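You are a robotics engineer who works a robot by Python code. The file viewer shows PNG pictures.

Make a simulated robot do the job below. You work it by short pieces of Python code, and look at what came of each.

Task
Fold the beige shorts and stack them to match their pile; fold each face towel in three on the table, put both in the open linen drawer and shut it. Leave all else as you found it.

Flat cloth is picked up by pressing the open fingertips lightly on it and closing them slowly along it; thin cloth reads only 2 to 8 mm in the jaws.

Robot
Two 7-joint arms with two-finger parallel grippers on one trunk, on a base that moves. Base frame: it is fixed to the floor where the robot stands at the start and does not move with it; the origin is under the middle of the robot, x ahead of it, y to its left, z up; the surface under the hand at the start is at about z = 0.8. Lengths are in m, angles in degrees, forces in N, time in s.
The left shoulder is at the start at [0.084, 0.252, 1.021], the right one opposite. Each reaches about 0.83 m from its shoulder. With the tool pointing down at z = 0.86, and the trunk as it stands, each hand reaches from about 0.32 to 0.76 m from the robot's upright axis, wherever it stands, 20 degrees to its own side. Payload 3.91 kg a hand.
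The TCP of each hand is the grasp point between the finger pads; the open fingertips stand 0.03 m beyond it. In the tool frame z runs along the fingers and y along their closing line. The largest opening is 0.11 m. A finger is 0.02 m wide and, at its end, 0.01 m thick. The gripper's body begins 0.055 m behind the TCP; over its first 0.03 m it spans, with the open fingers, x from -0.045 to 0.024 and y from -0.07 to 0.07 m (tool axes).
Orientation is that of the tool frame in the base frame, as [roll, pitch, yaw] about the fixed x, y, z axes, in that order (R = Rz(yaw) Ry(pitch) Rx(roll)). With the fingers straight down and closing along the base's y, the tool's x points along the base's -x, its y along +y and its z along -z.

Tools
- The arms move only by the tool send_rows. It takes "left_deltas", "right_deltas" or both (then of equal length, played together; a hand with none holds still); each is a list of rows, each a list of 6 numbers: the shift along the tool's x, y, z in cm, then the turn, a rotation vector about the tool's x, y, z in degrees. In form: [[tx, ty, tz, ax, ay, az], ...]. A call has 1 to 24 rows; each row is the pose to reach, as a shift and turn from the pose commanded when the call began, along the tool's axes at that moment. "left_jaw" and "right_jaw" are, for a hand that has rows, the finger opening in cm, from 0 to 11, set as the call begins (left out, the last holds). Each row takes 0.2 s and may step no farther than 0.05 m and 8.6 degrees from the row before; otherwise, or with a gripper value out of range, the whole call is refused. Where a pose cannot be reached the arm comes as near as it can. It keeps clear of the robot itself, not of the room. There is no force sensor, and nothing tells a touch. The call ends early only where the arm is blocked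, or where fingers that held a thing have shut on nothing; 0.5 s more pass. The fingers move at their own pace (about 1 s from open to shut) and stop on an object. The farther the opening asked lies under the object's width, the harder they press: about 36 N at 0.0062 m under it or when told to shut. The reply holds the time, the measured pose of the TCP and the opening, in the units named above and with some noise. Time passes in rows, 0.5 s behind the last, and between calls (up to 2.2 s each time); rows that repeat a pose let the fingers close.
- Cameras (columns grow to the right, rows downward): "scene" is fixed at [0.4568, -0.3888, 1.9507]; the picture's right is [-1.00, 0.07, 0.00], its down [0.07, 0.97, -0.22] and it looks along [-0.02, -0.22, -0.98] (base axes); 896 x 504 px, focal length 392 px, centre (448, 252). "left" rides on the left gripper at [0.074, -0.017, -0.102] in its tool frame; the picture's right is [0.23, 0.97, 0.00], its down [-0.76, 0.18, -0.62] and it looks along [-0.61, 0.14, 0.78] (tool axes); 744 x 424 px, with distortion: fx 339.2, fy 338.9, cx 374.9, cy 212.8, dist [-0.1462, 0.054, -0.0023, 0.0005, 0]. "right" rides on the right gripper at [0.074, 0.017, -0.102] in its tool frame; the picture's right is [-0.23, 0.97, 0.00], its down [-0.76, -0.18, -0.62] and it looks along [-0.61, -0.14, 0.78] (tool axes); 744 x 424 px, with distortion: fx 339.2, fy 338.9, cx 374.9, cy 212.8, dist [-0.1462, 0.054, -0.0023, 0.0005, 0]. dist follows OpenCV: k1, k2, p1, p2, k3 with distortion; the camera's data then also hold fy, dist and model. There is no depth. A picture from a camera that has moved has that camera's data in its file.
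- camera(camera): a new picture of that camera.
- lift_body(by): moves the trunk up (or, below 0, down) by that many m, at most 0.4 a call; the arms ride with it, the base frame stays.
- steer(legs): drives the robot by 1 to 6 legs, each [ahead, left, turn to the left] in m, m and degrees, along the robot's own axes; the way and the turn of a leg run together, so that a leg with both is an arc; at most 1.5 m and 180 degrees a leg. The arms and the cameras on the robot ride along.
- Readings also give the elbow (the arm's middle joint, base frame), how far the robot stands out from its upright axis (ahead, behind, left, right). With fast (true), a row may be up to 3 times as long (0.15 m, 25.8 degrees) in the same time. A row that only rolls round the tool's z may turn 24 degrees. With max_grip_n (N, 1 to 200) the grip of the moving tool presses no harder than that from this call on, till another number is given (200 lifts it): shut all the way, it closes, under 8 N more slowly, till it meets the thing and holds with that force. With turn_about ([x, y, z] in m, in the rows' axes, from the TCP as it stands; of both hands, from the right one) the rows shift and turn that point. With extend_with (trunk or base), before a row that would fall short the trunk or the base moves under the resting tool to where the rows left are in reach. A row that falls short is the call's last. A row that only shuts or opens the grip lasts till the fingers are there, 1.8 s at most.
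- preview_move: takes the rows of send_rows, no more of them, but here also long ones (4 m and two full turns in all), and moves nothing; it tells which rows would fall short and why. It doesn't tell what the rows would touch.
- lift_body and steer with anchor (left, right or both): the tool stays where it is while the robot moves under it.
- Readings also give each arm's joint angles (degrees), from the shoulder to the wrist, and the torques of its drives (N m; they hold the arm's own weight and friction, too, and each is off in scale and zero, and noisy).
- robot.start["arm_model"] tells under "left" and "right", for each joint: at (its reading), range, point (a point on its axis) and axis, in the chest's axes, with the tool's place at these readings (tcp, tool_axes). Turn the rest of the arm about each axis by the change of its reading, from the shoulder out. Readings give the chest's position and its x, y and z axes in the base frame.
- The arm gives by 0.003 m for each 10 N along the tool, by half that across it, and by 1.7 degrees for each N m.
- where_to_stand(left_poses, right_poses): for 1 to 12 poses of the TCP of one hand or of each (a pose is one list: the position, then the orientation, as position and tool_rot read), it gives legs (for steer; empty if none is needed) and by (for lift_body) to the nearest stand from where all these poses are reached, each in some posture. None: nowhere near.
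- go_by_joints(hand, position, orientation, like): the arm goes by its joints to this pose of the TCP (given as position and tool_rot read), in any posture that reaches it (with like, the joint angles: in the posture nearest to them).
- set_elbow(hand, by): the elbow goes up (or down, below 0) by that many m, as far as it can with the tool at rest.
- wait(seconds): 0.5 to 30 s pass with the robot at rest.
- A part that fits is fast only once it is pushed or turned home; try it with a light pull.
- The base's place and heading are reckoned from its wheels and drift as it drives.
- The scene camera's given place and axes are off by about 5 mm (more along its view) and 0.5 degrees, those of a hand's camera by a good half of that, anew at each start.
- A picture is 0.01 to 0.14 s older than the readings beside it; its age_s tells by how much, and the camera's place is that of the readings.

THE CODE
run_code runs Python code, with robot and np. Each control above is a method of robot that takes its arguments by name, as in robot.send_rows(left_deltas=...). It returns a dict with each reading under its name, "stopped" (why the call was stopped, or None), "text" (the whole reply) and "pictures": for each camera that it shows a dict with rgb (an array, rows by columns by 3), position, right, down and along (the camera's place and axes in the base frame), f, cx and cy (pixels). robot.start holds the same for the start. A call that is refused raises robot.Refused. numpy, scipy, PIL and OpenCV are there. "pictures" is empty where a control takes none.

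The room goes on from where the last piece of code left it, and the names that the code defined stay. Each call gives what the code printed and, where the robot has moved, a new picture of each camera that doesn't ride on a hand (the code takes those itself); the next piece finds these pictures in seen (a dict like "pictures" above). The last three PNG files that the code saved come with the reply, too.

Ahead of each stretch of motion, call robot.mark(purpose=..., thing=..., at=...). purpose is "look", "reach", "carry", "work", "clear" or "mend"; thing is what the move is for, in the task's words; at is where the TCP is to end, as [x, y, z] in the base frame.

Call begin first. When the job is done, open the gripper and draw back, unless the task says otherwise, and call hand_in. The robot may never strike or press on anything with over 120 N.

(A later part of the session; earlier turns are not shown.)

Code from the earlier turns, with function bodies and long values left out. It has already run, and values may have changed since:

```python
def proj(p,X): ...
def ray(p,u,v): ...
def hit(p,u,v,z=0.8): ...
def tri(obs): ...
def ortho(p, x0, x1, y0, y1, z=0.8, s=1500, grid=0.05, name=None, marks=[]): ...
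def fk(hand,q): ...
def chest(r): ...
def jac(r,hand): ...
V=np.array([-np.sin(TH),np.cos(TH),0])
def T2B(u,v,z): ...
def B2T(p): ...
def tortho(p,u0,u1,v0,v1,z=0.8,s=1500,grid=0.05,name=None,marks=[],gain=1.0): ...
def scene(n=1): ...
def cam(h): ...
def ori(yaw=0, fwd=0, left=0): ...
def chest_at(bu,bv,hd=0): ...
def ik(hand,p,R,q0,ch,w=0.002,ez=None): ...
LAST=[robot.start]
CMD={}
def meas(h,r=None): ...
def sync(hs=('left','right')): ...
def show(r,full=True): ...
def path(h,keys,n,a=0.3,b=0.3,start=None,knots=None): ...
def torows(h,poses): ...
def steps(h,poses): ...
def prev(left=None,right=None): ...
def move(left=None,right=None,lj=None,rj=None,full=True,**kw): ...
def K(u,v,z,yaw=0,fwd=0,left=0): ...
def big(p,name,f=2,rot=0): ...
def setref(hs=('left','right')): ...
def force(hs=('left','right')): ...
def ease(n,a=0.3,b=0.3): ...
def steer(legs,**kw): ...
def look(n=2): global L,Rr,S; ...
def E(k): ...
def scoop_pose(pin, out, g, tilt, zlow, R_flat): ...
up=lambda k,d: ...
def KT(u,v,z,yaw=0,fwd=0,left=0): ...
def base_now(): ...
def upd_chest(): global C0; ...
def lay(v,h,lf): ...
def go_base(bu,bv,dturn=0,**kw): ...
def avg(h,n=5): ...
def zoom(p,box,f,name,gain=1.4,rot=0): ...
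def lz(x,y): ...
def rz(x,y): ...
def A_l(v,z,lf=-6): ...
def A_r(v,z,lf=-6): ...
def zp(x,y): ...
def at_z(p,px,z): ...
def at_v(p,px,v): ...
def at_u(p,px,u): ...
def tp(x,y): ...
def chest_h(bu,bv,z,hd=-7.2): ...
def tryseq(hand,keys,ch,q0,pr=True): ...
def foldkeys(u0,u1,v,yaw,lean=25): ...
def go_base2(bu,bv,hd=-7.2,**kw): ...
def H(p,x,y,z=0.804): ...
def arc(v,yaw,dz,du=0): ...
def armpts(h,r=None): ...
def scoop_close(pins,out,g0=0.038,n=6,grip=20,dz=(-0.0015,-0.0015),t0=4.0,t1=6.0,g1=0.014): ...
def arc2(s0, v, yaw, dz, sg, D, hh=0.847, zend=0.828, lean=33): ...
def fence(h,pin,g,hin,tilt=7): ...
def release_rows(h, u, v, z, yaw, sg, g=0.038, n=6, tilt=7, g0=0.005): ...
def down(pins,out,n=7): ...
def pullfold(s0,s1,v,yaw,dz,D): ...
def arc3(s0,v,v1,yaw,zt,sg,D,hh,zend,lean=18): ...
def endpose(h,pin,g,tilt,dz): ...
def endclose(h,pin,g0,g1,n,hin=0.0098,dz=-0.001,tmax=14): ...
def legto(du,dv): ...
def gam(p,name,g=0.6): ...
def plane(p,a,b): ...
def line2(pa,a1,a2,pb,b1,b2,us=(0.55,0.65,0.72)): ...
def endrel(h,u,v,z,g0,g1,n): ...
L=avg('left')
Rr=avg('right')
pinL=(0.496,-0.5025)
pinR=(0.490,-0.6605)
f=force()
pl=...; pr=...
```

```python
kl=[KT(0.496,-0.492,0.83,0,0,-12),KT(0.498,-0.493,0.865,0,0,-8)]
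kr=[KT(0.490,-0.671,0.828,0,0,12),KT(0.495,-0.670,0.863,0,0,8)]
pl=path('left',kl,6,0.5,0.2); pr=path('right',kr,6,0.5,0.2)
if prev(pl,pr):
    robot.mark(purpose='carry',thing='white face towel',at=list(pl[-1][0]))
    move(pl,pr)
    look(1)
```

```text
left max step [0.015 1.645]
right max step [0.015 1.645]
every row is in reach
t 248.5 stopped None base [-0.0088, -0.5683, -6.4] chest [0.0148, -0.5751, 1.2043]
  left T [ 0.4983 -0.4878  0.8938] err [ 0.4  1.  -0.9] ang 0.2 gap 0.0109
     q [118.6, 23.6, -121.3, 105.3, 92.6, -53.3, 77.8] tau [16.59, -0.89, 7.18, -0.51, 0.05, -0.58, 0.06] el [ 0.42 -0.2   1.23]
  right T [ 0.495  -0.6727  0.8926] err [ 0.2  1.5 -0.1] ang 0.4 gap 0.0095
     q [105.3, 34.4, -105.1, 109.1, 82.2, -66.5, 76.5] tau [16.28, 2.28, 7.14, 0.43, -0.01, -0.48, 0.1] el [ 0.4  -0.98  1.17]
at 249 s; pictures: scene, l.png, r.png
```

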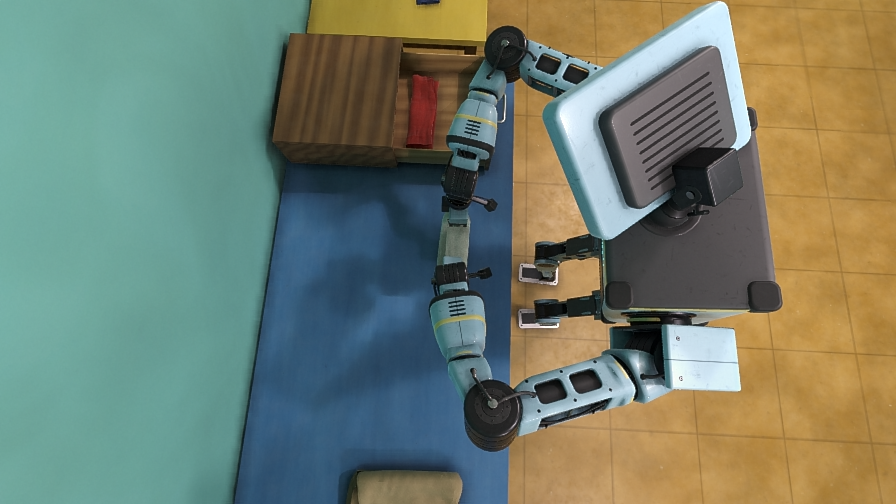

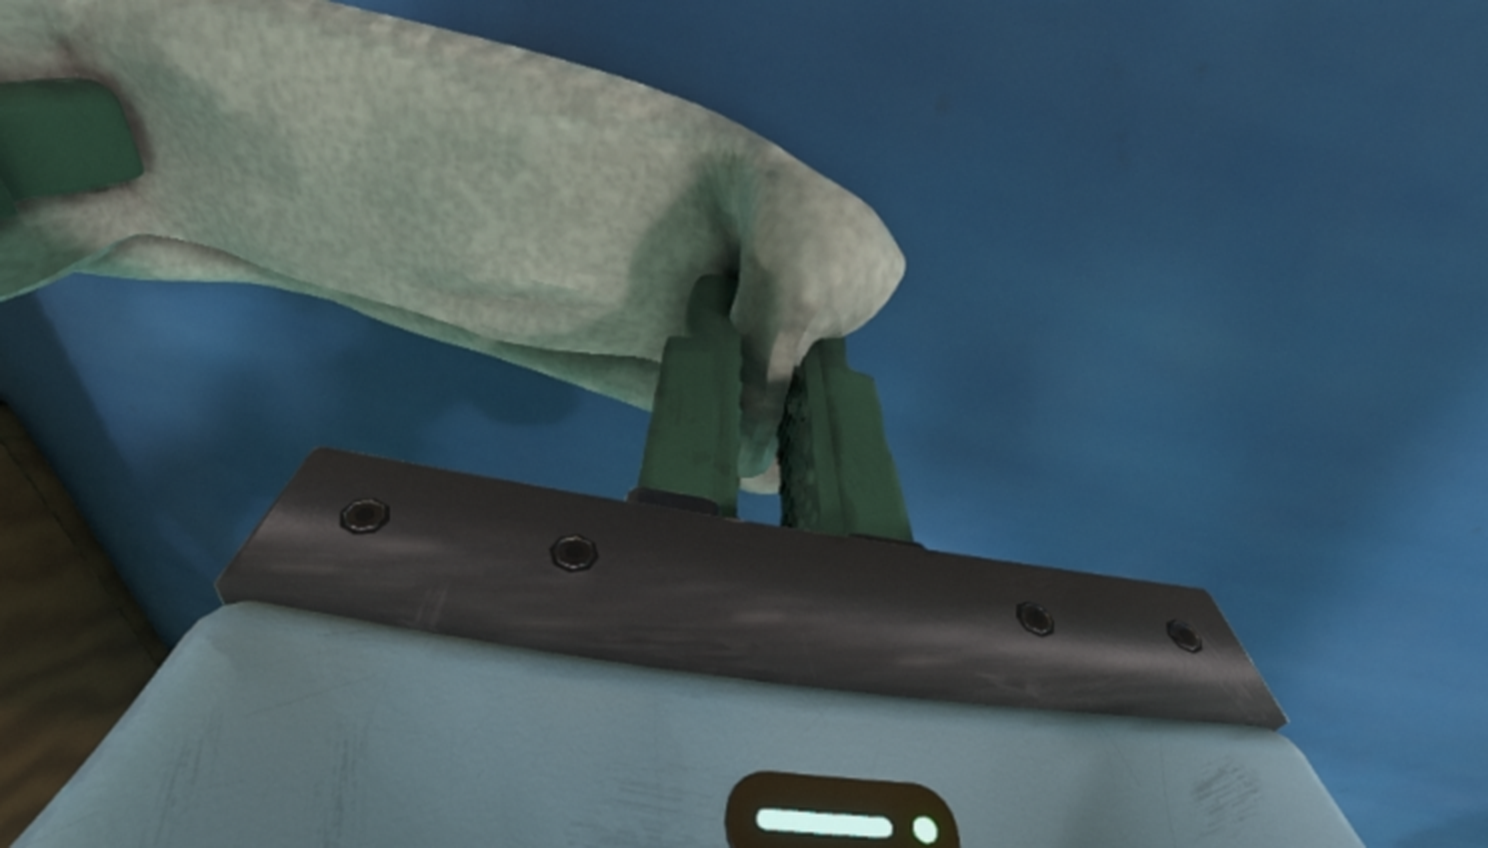

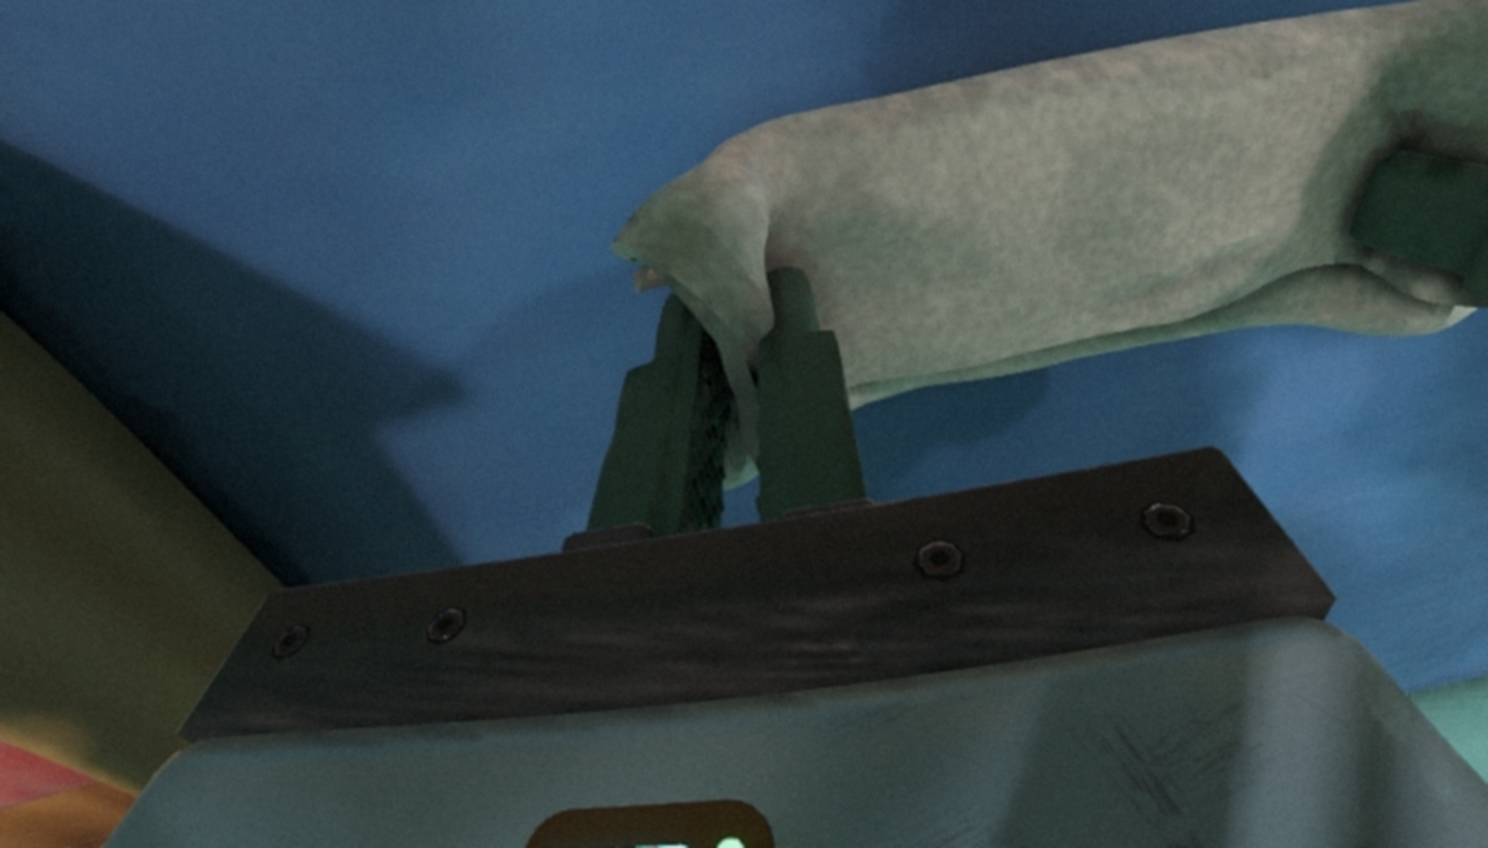

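```python
kl=[KT(0.519,-0.4932,0.965,0,0,-6)]; kr=[KT(0.518,-0.6698,0.963,0,0,6)]
pl=path('left',kl,6,0.3,0.4); pr=path('right',kr,6,0.3,0.4)
if prev(pl,pr):
    robot.mark(purpose='carry',thing='white face towel',at=list(KT(0.52,-0.95,0.965)[0]))
    move(pl,pr,full=False)
    (u0,v0),hd=base_now()
    go_base(u0-0.002,v0-0.452)
    print(base_now())
    L=avg('left'); Rr=avg('right'); gam(L,'l.png'); gam(Rr,'r.png')
```

```text
left max step [0.026 0.513]
right max step [0.026 0.513]
every row is in reach
t 250.1 stopped None base [-0.0088, -0.5683, -6.4] chest [0.0152, -0.575, 1.2035]
  left T [ 0.519  -0.4893  0.9951] err [0.1 0.7 0.3] ang 0.4 gap 0.0109
  right T [ 0.5183 -0.6716  0.994 ] err [0.4 1.3 1.2] ang 0.6 gap 0.0095
leg [-0.008 -0.452  0.   ]
t 254.9 stopped None base [-0.0706, -1.0286, -6.6] chest [-0.0424, -1.0315, 1.2035]
  left T [ 0.5186 -0.9484  0.995 ] err [0. 0. 0.] ang 0.0 gap 0.0109
     q [127.7, 24.8, -114.3, 103.7, 104.5, -64.4, 72.0] tau [16.84, 0.54, 6.93, -1.61, -0.18, -0.61, 0.0] el [ 0.4  -0.66  1.28]
  right T [ 0.5184 -1.1305  0.9942] err [0. 0. 0.] ang 0.0 gap 0.0095
     q [115.4, 33.8, -99.1, 107.3, 94.2, -76.6, 73.2] tau [16.7, 1.59, 7.54, -0.6, -0.07, -0.67, 0.11] el [ 0.4  -1.44  1.22]
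(array([ 0.0589, -1.0293]), -6.6)
at 255 s; pictures: scene, l.png, r.png
```

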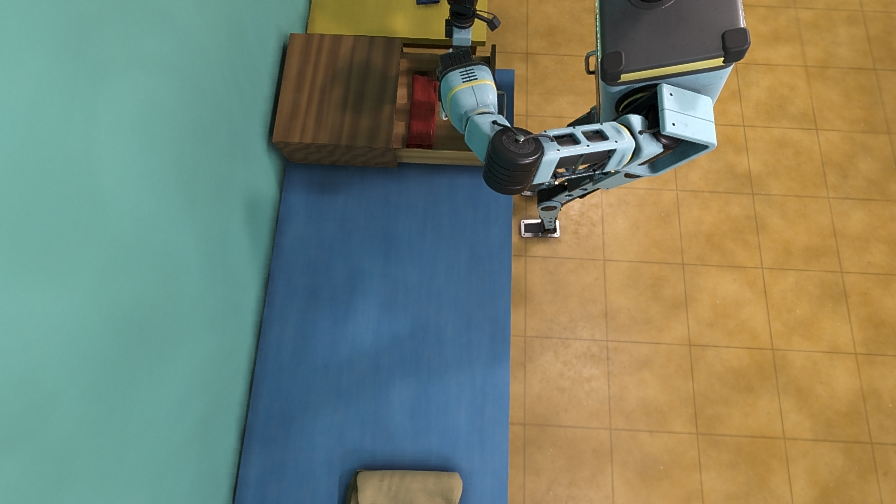

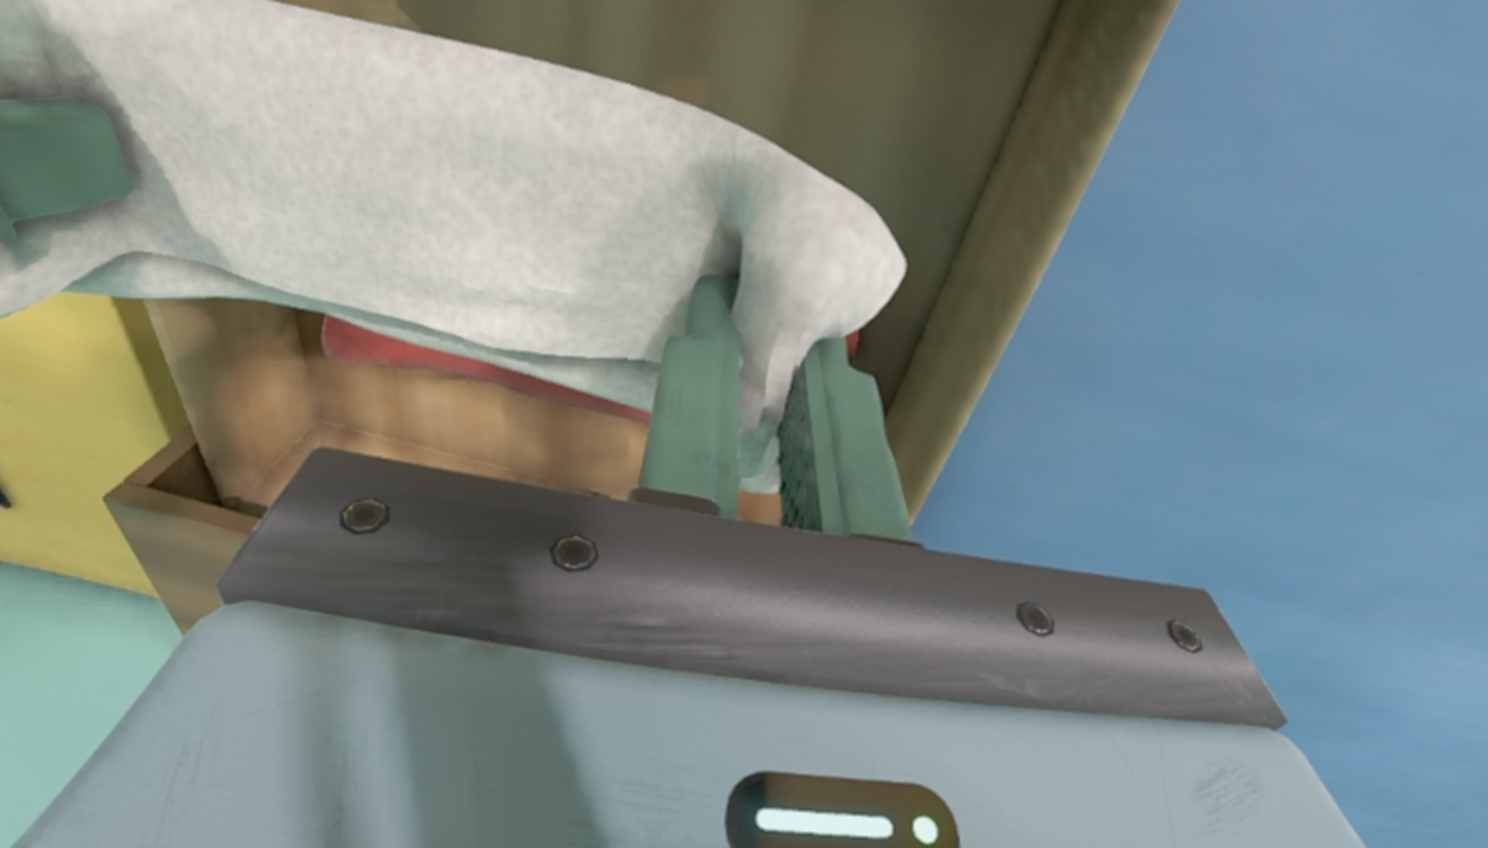

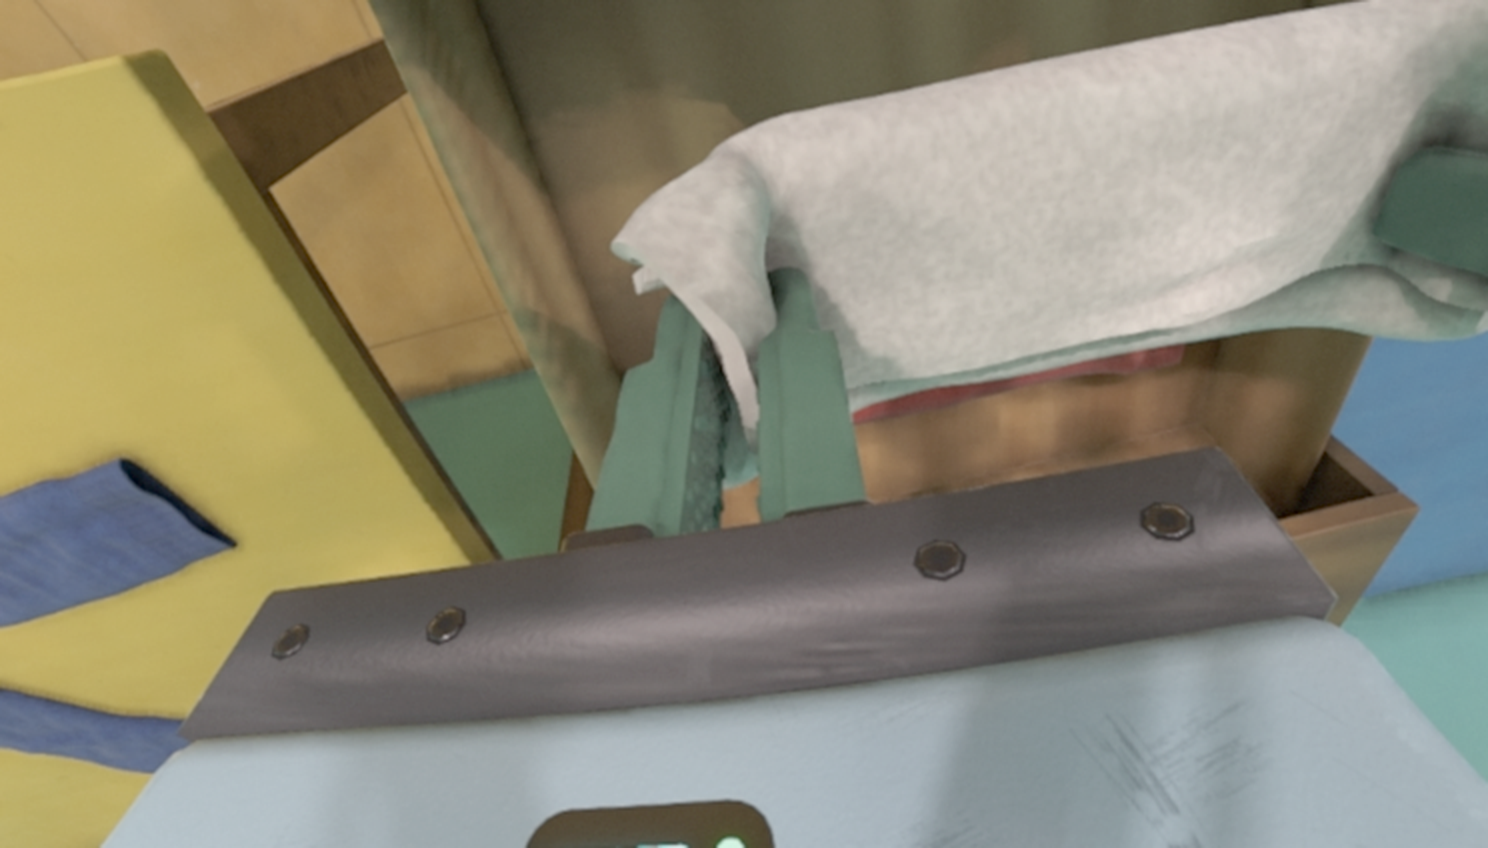

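```python
z=0.823
print('sideL',H(L,1063,0,z),H(L,888,412,z),'sideR',H(Rr,478,0,z),H(Rr,612,368,z))
print('cab',H(L,104,497,0.934),H(Rr,1418,509,0.934))
print('back',H(L,313,422,z),H(Rr,1195,422,z))
print('red far',H(L,500,385,0.833),H(Rr,1000,390,0.833))
S=scene(4); zoom(S,(380,20,540,180),6,'s.png')
```

```text
sideL [ 0.4413 -0.8736  0.823 ] [ 0.6275 -0.8721  0.823 ] sideR [ 0.4447 -1.1924  0.823 ] [ 0.6027 -1.1976  0.823 ]
cab [ 0.7013 -1.2094  0.934 ] [ 0.7119 -0.8533  0.934 ]
back [ 0.7366 -1.187   0.823 ] [ 0.7363 -0.8853  0.823 ]
red far [ 0.664  -1.0639  0.833 ] [ 0.6654 -1.0145  0.833 ]
at 255 s; pictures: s.png
```

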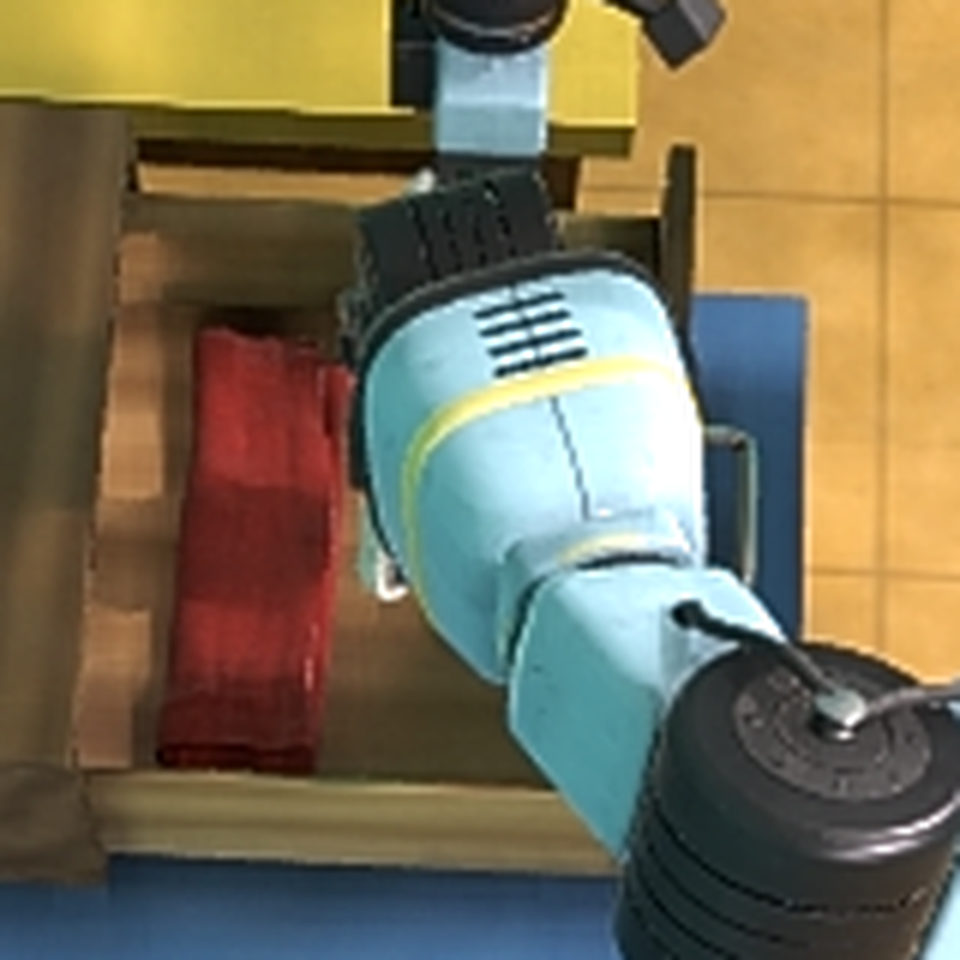

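```python
VC=-1.033
kl=[KT(0.521,VC+0.0885,0.925,0,0,-2),KT(0.522,VC+0.089,0.875),KT(0.522,VC+0.0895,0.834)]
kr=[KT(0.521,VC-0.0885,0.923,0,0,2),KT(0.522,VC-0.089,0.873),KT(0.522,VC-0.0895,0.832)]
pl=path('left',kl,10,0.3,0.5); pr=path('right',kr,10,0.3,0.5)
if prev(pl,pr):
    robot.mark(purpose='carry',thing='white face towel',at=list(pl[-1][0]))
    move(pl,pr); setref()
    e=max(np.linalg.norm(meas(h)[0]-CMD[h][0]) for h in CMD); print(e)
    L=cam('left'); Rr=cam('right'); gam(L,'l.png',0.8); gam(Rr,'r.png',0.8)
```

```text
left max step [0.023 1.823]
right max step [0.023 1.826]
every row is in reach
t 257.2 stopped None base [-0.0706, -1.0287, -6.6] chest [-0.0425, -1.0319, 1.2038]
  left T [ 0.5221 -0.9449  0.8648] err [-0.  -1.4  0.8] ang 0.4 gap 0.0102
     q [115.7, 17.4, -122.7, 96.0, 92.7, -58.4, 75.4] tau [16.64, 0.03, 5.31, -0.87, -0.23, -0.79, -0.02] el [ 0.43 -0.7   1.21]
  right T [ 0.5222 -1.1218  0.8626] err [0.3 0.7 0.6] ang 0.2 gap 0.0095
     q [104.3, 25.6, -107.7, 98.1, 81.8, -70.8, 75.3] tau [16.31, 1.81, 6.12, -0.02, -0.19, -0.76, 0.16] el [ 0.42 -1.39  1.16]
0.001626530199439142
at 257 s; pictures: scene, l.png, r.png
```

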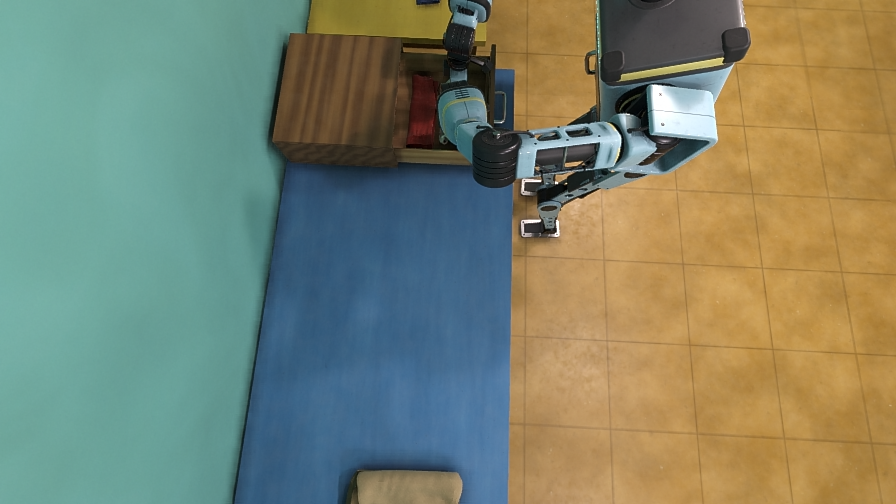

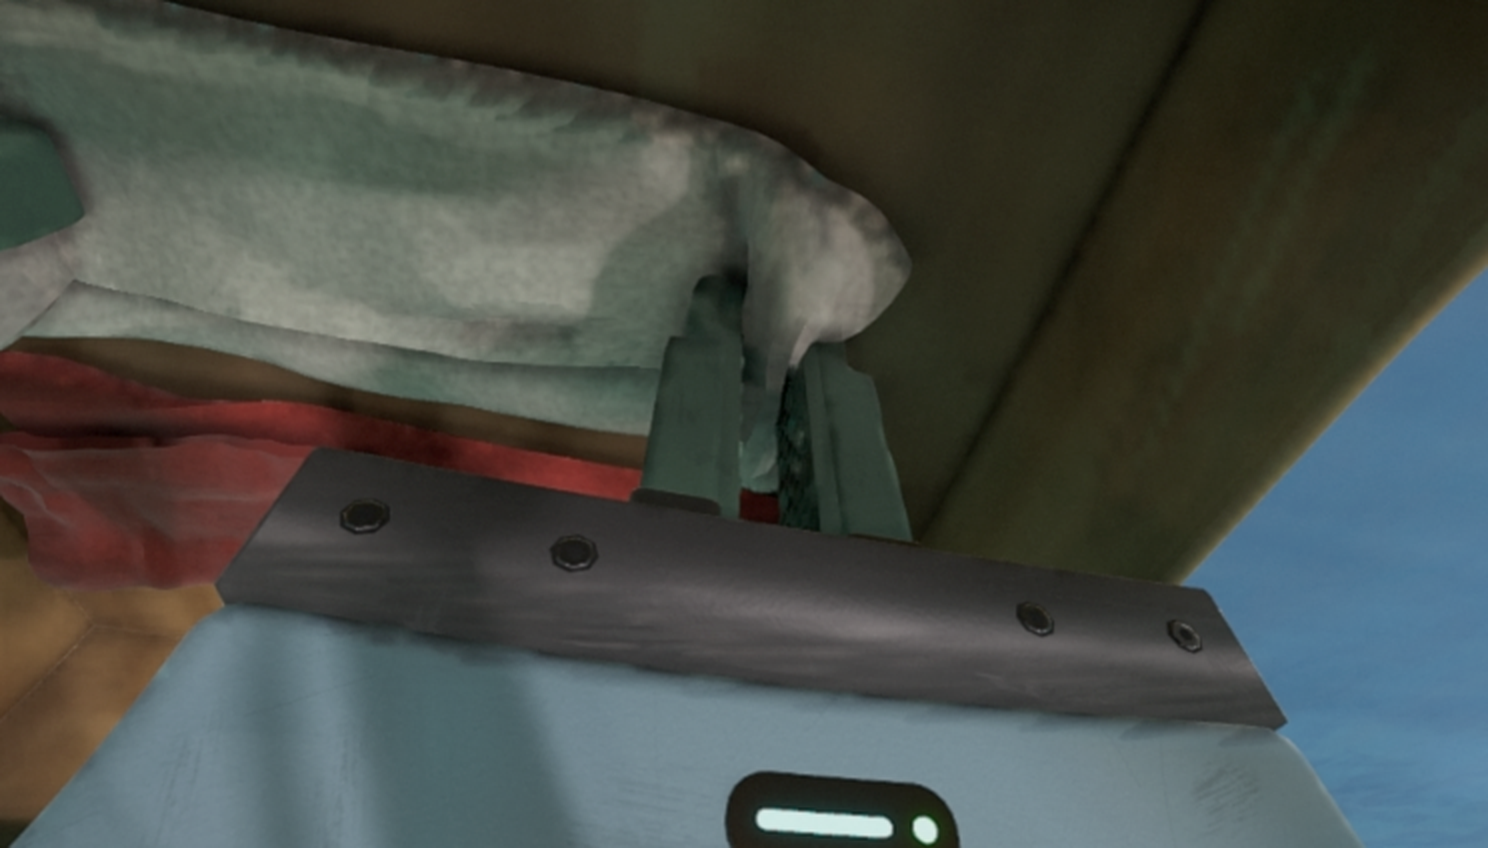

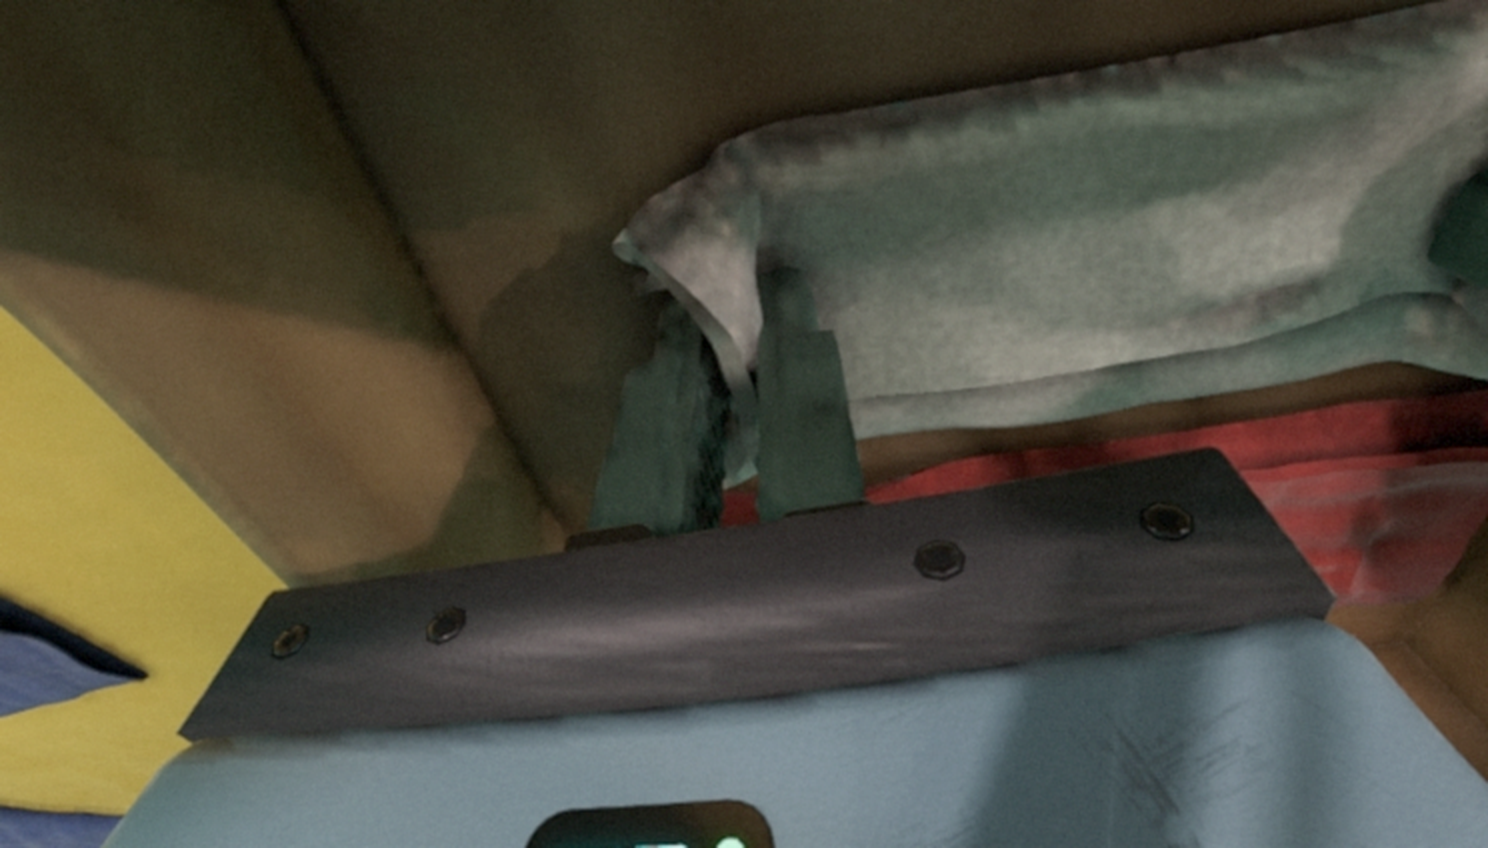

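```python
pl=endrel('left',0.522,VC+0.0895,0.834,0.0105,0.045,6); pr=endrel('right',0.522,VC-0.0895,0.832,0.0095,0.044,6)
robot.mark(purpose='clear',thing='white face towel',at=list(pl[-1][0]))
move(pl,pr,lj=4.5,rj=4.4,max_grip_n=25,full=False); force()
L=cam('left'); Rr=cam('right'); gam(L,'l.png',0.7); gam(Rr,'r.png',0.7)
```

```text
t 258.7 stopped None base [-0.0706, -1.0287, -6.6] chest [-0.0424, -1.0318, 1.2037]
  left T [ 0.5225 -0.9261  0.8647] err [0.5 0.1 0.7] ang 0.2 gap 0.0456
  right T [ 0.5222 -1.1395  0.8623] err [0.3 0.2 0.3] ang 0.3 gap 0.0445
force on tool {'left': array([ 0.9,  2.2, -2.1]), 'right': array([ 0.8, -1. , -1.9])}
at 259 s; pictures: scene, l.png, r.png
```

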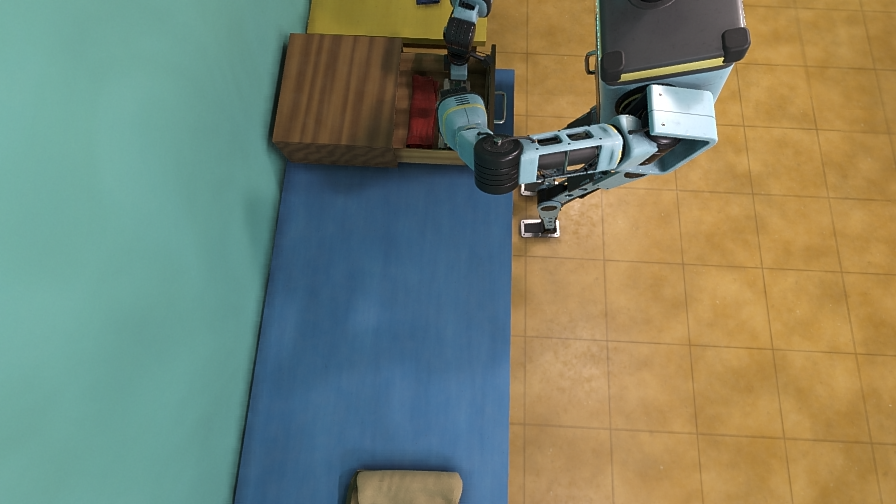

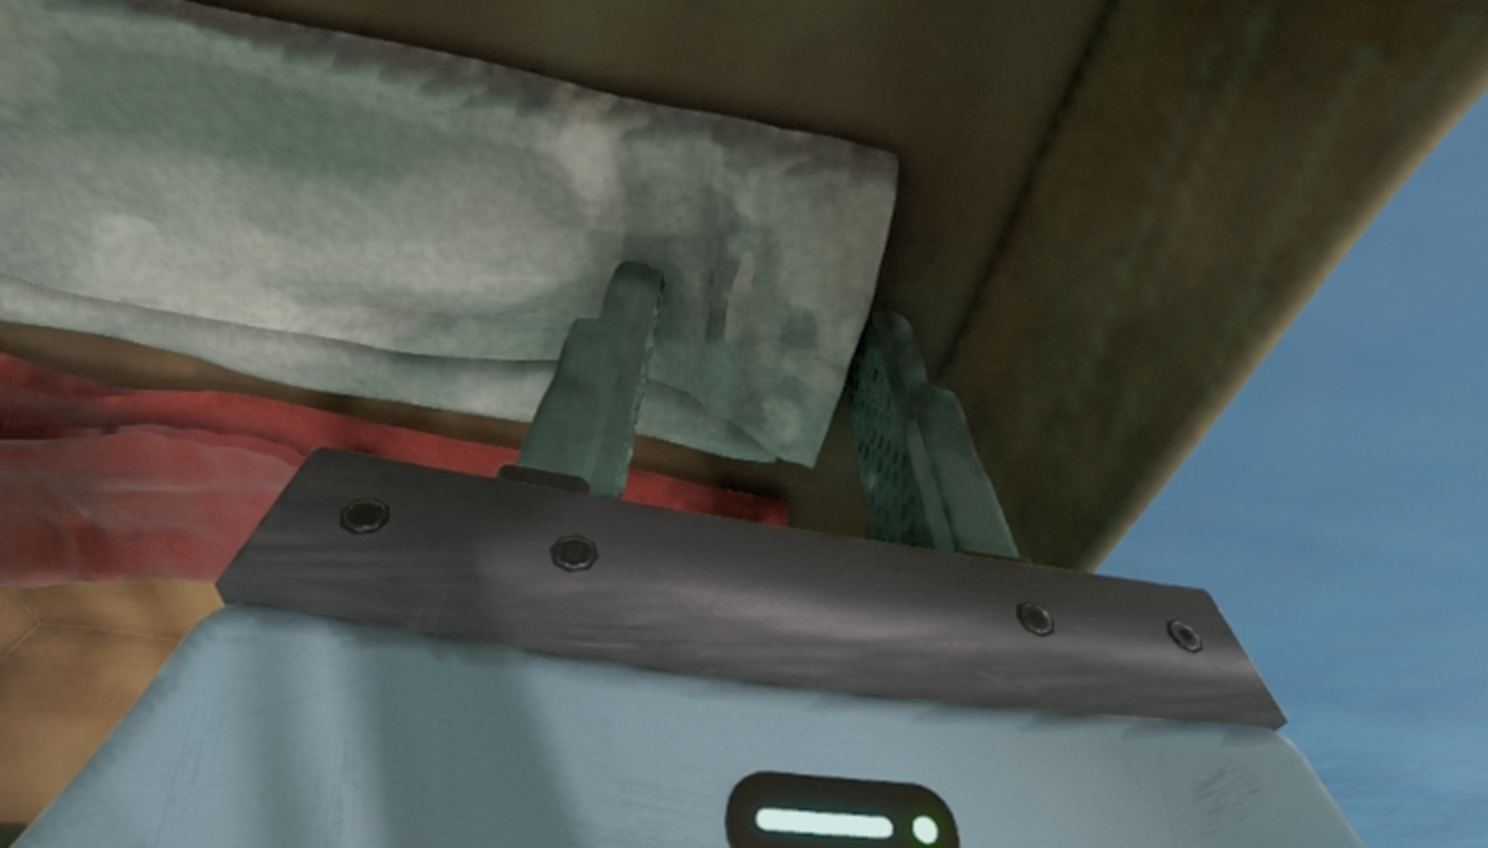

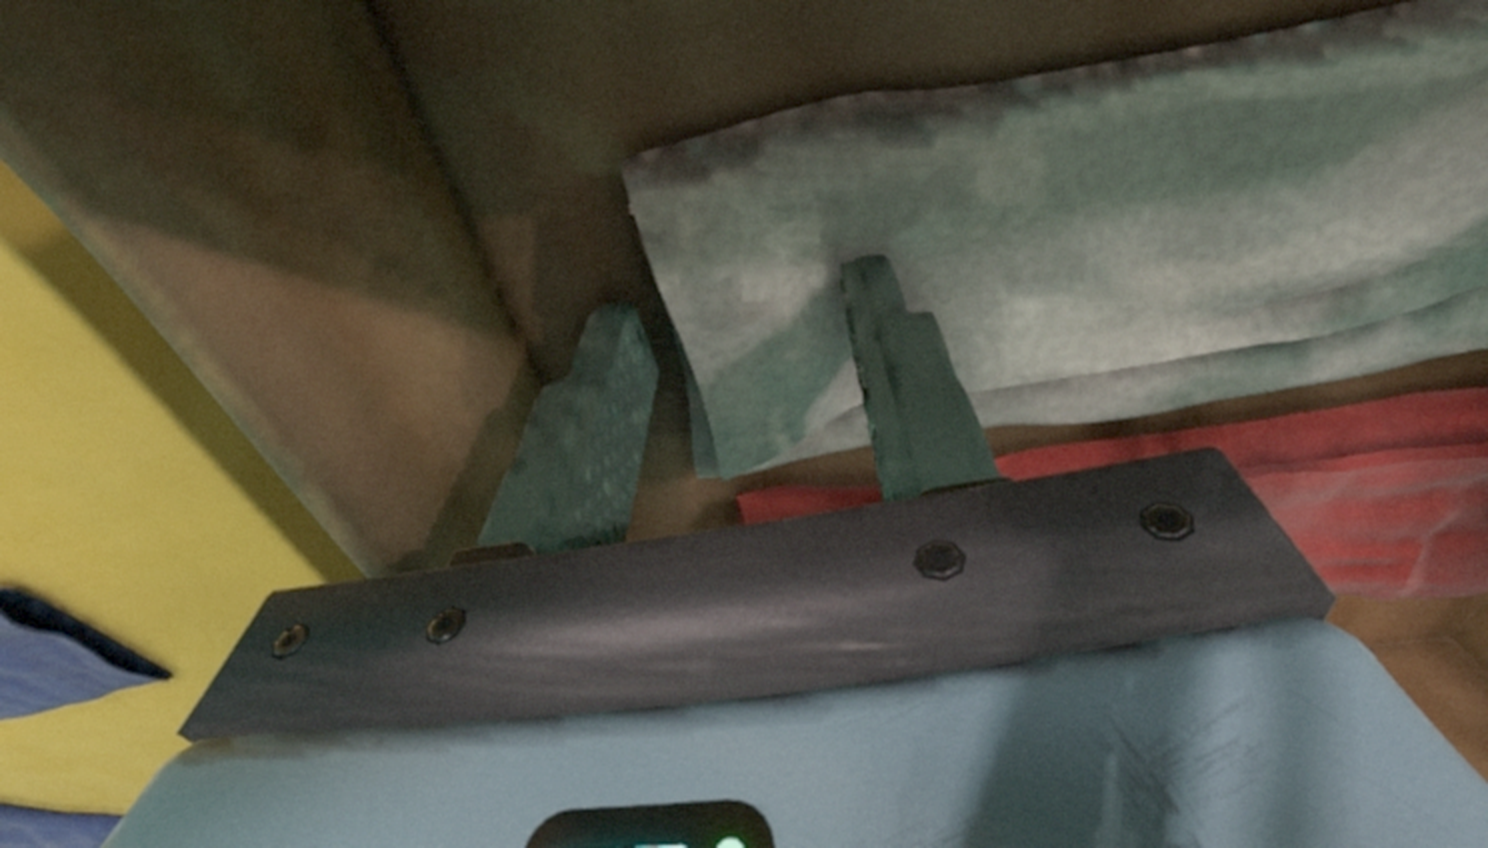

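```python
kl=[KT(0.522,VC+0.107,0.86),KT(0.505,VC+0.10,0.925,0,3,0),KT(0.44,VC+0.055,0.968,0,14,-4),KT(0.385,VC+0.01,0.965,0,24,-8)]
kr=[KT(0.522,VC-0.1068,0.858),KT(0.51,VC-0.112,0.925,0,2,0),KT(0.465,VC-0.17,0.975,0,10,4),KT(0.42,VC-0.22,0.99,0,15,6)]
pl=path('left',kl,13,0.45,0.3); pr=path('right',kr,13,0.45,0.3)
prev(pl,pr)
pl2=pl+[KT(0.385,VC,0.903,0,26,-8),KT(0.5,VC,0.903,0,38,-8),KT(0.6,VC,0.903,0,48,-8),KT(0.70,VC,0.903,0,55,-8)]
pr2=pr+[pr[-1]]*4
prev(pl2,pr2)
ch=chest(LAST[0])
o=tryseq('left',kl+pl2[-4:],ch,LAST[0]['left_joint angles'])
o=tryseq('right',kr,ch,LAST[0]['right_joint angles'])
```

```text
left max step [0.034 4.065]
right max step [0.034 2.932]
every row is in reach
left max step [ 0.11 12.  ]
right max step [0.034 2.932]
every row is in reach
   l [ 0.52 -0.93  0.89] [ 119.   21. -122.   99.   94.  -60.   74.] err 0.00 [ 0.42 -0.68  1.23]
   l [ 0.5  -0.93  0.95] [ 127.   23. -119.  108.   95.  -64.   80.] err 0.00 [ 0.41 -0.67  1.27]
   l [ 0.43 -0.98  1.  ] [ 132.   21. -114.  127.   82.  -65.  106.] err 0.00 [ 0.4  -0.68  1.31]
   l [ 0.37 -1.02  0.99] [ 129.   10. -111.  137.   65.  -72.  130.] err 0.00 [ 0.42 -0.74  1.3 ]
   l [ 0.37 -1.03  0.93] [ 121.    4. -119.  133.   52.  -74.  136.] err 0.00 [ 0.43 -0.77  1.25]
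   l [ 0.48 -1.03  0.93] [ 122.    7. -124.  121.   42.  -69.  129.] err 0.00 [ 0.43 -0.76  1.25]
   l [ 0.58 -1.03  0.92] [ 120.    6. -128.  107.   33.  -63.  126.] err 0.00 [ 0.43 -0.76  1.24]
   l [ 0.68 -1.03  0.92] [ 117.    4. -130.   87.   28.  -52.  121.] err 0.00 [ 0.44 -0.77  1.22]
   r [ 0.52 -1.14  0.89] [ 107.   29. -107.  102.   83.  -73.   75.] err 0.00 [ 0.42 -1.41  1.17]
   r [ 0.51 -1.14  0.95] [ 114.   33. -104.  110.   87.  -78.   78.] err 0.00 [ 0.41 -1.43  1.21]
   r [ 0.46 -1.21  1.  ] [ 119.   50. -101.  130.   82.  -77.   82.] err 0.00 [ 0.35 -1.51  1.23]
   r [ 0.41 -1.26  1.02] [ 122.   66. -102.  144.   79.  -77.   80.] err 0.18 [ 0.27 -1.57  1.22]
at 259 s; pictures: scene
```

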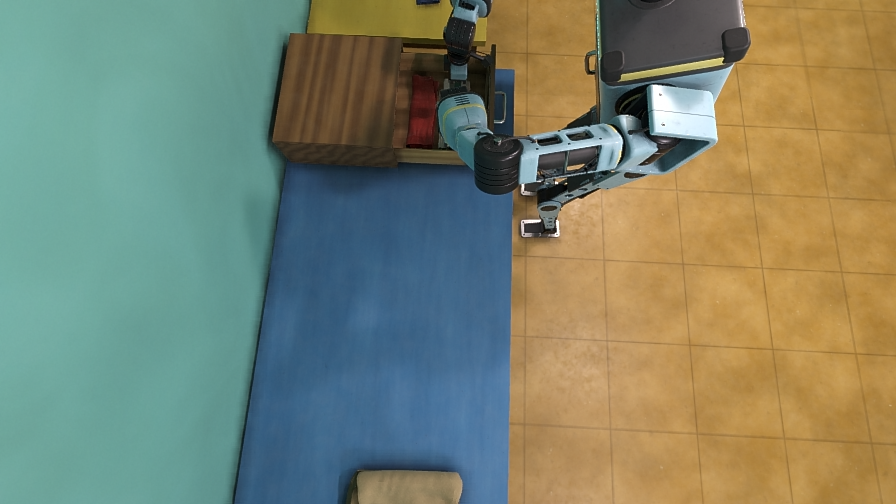

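```python
kl=[KT(0.522,VC+0.107,0.86),KT(0.505,VC+0.10,0.925,0,3,0),KT(0.44,VC+0.055,0.968,0,12,-5),KT(0.385,VC+0.01,0.965,0,21,-10)]
kr=[KT(0.522,VC-0.1068,0.858),KT(0.512,VC-0.112,0.925,0,1,0),KT(0.485,VC-0.155,0.975,0,3,3),KT(0.46,VC-0.19,0.99,0,4,6)]
pl=path('left',kl,13,0.45,0.3); pr=path('right',kr,13,0.45,0.3)
if prev(pl,pr):
    robot.mark(purpose='clear',thing='white face towel',at=list(pl[-1][0]))
    move(pl,pr)
    L=avg('left'); Rr=avg('right'); gam(L,'l.png',0.7); gam(Rr,'r.png',0.7)
    S=scene(4); zoom(S,(380,20,540,180),6,'s.png')
```

```text
left max step [0.034 3.765]
right max step [0.028 1.442]
every row is in reach
t 261.7 stopped None base [-0.0706, -1.0287, -6.6] chest [-0.042, -1.032, 1.2031]
  left T [ 0.3742 -1.0186  0.9927] err [-0.3 -0.8  0.1] ang 0.1 gap 0.0452
     q [133.3, 11.0, -113.7, 136.6, 67.3, -64.4, 129.4] tau [12.63, 0.44, 6.41, -0.54, -0.22, -0.27, 0.02] el [ 0.41 -0.74  1.32]
  right T [ 0.4585 -1.2266  1.0196] err [ 0.5 -0.5 -0.2] ang 0.1 gap 0.0445
     q [121.0, 54.4, -100.2, 127.6, 92.1, -78.2, 73.5] tau [13.06, -1.0, 7.37, -0.78, 0.1, 0.0, 0.08] el [ 0.33 -1.53  1.23]
at 262 s; pictures: scene, l.png, r.png, s.png
```

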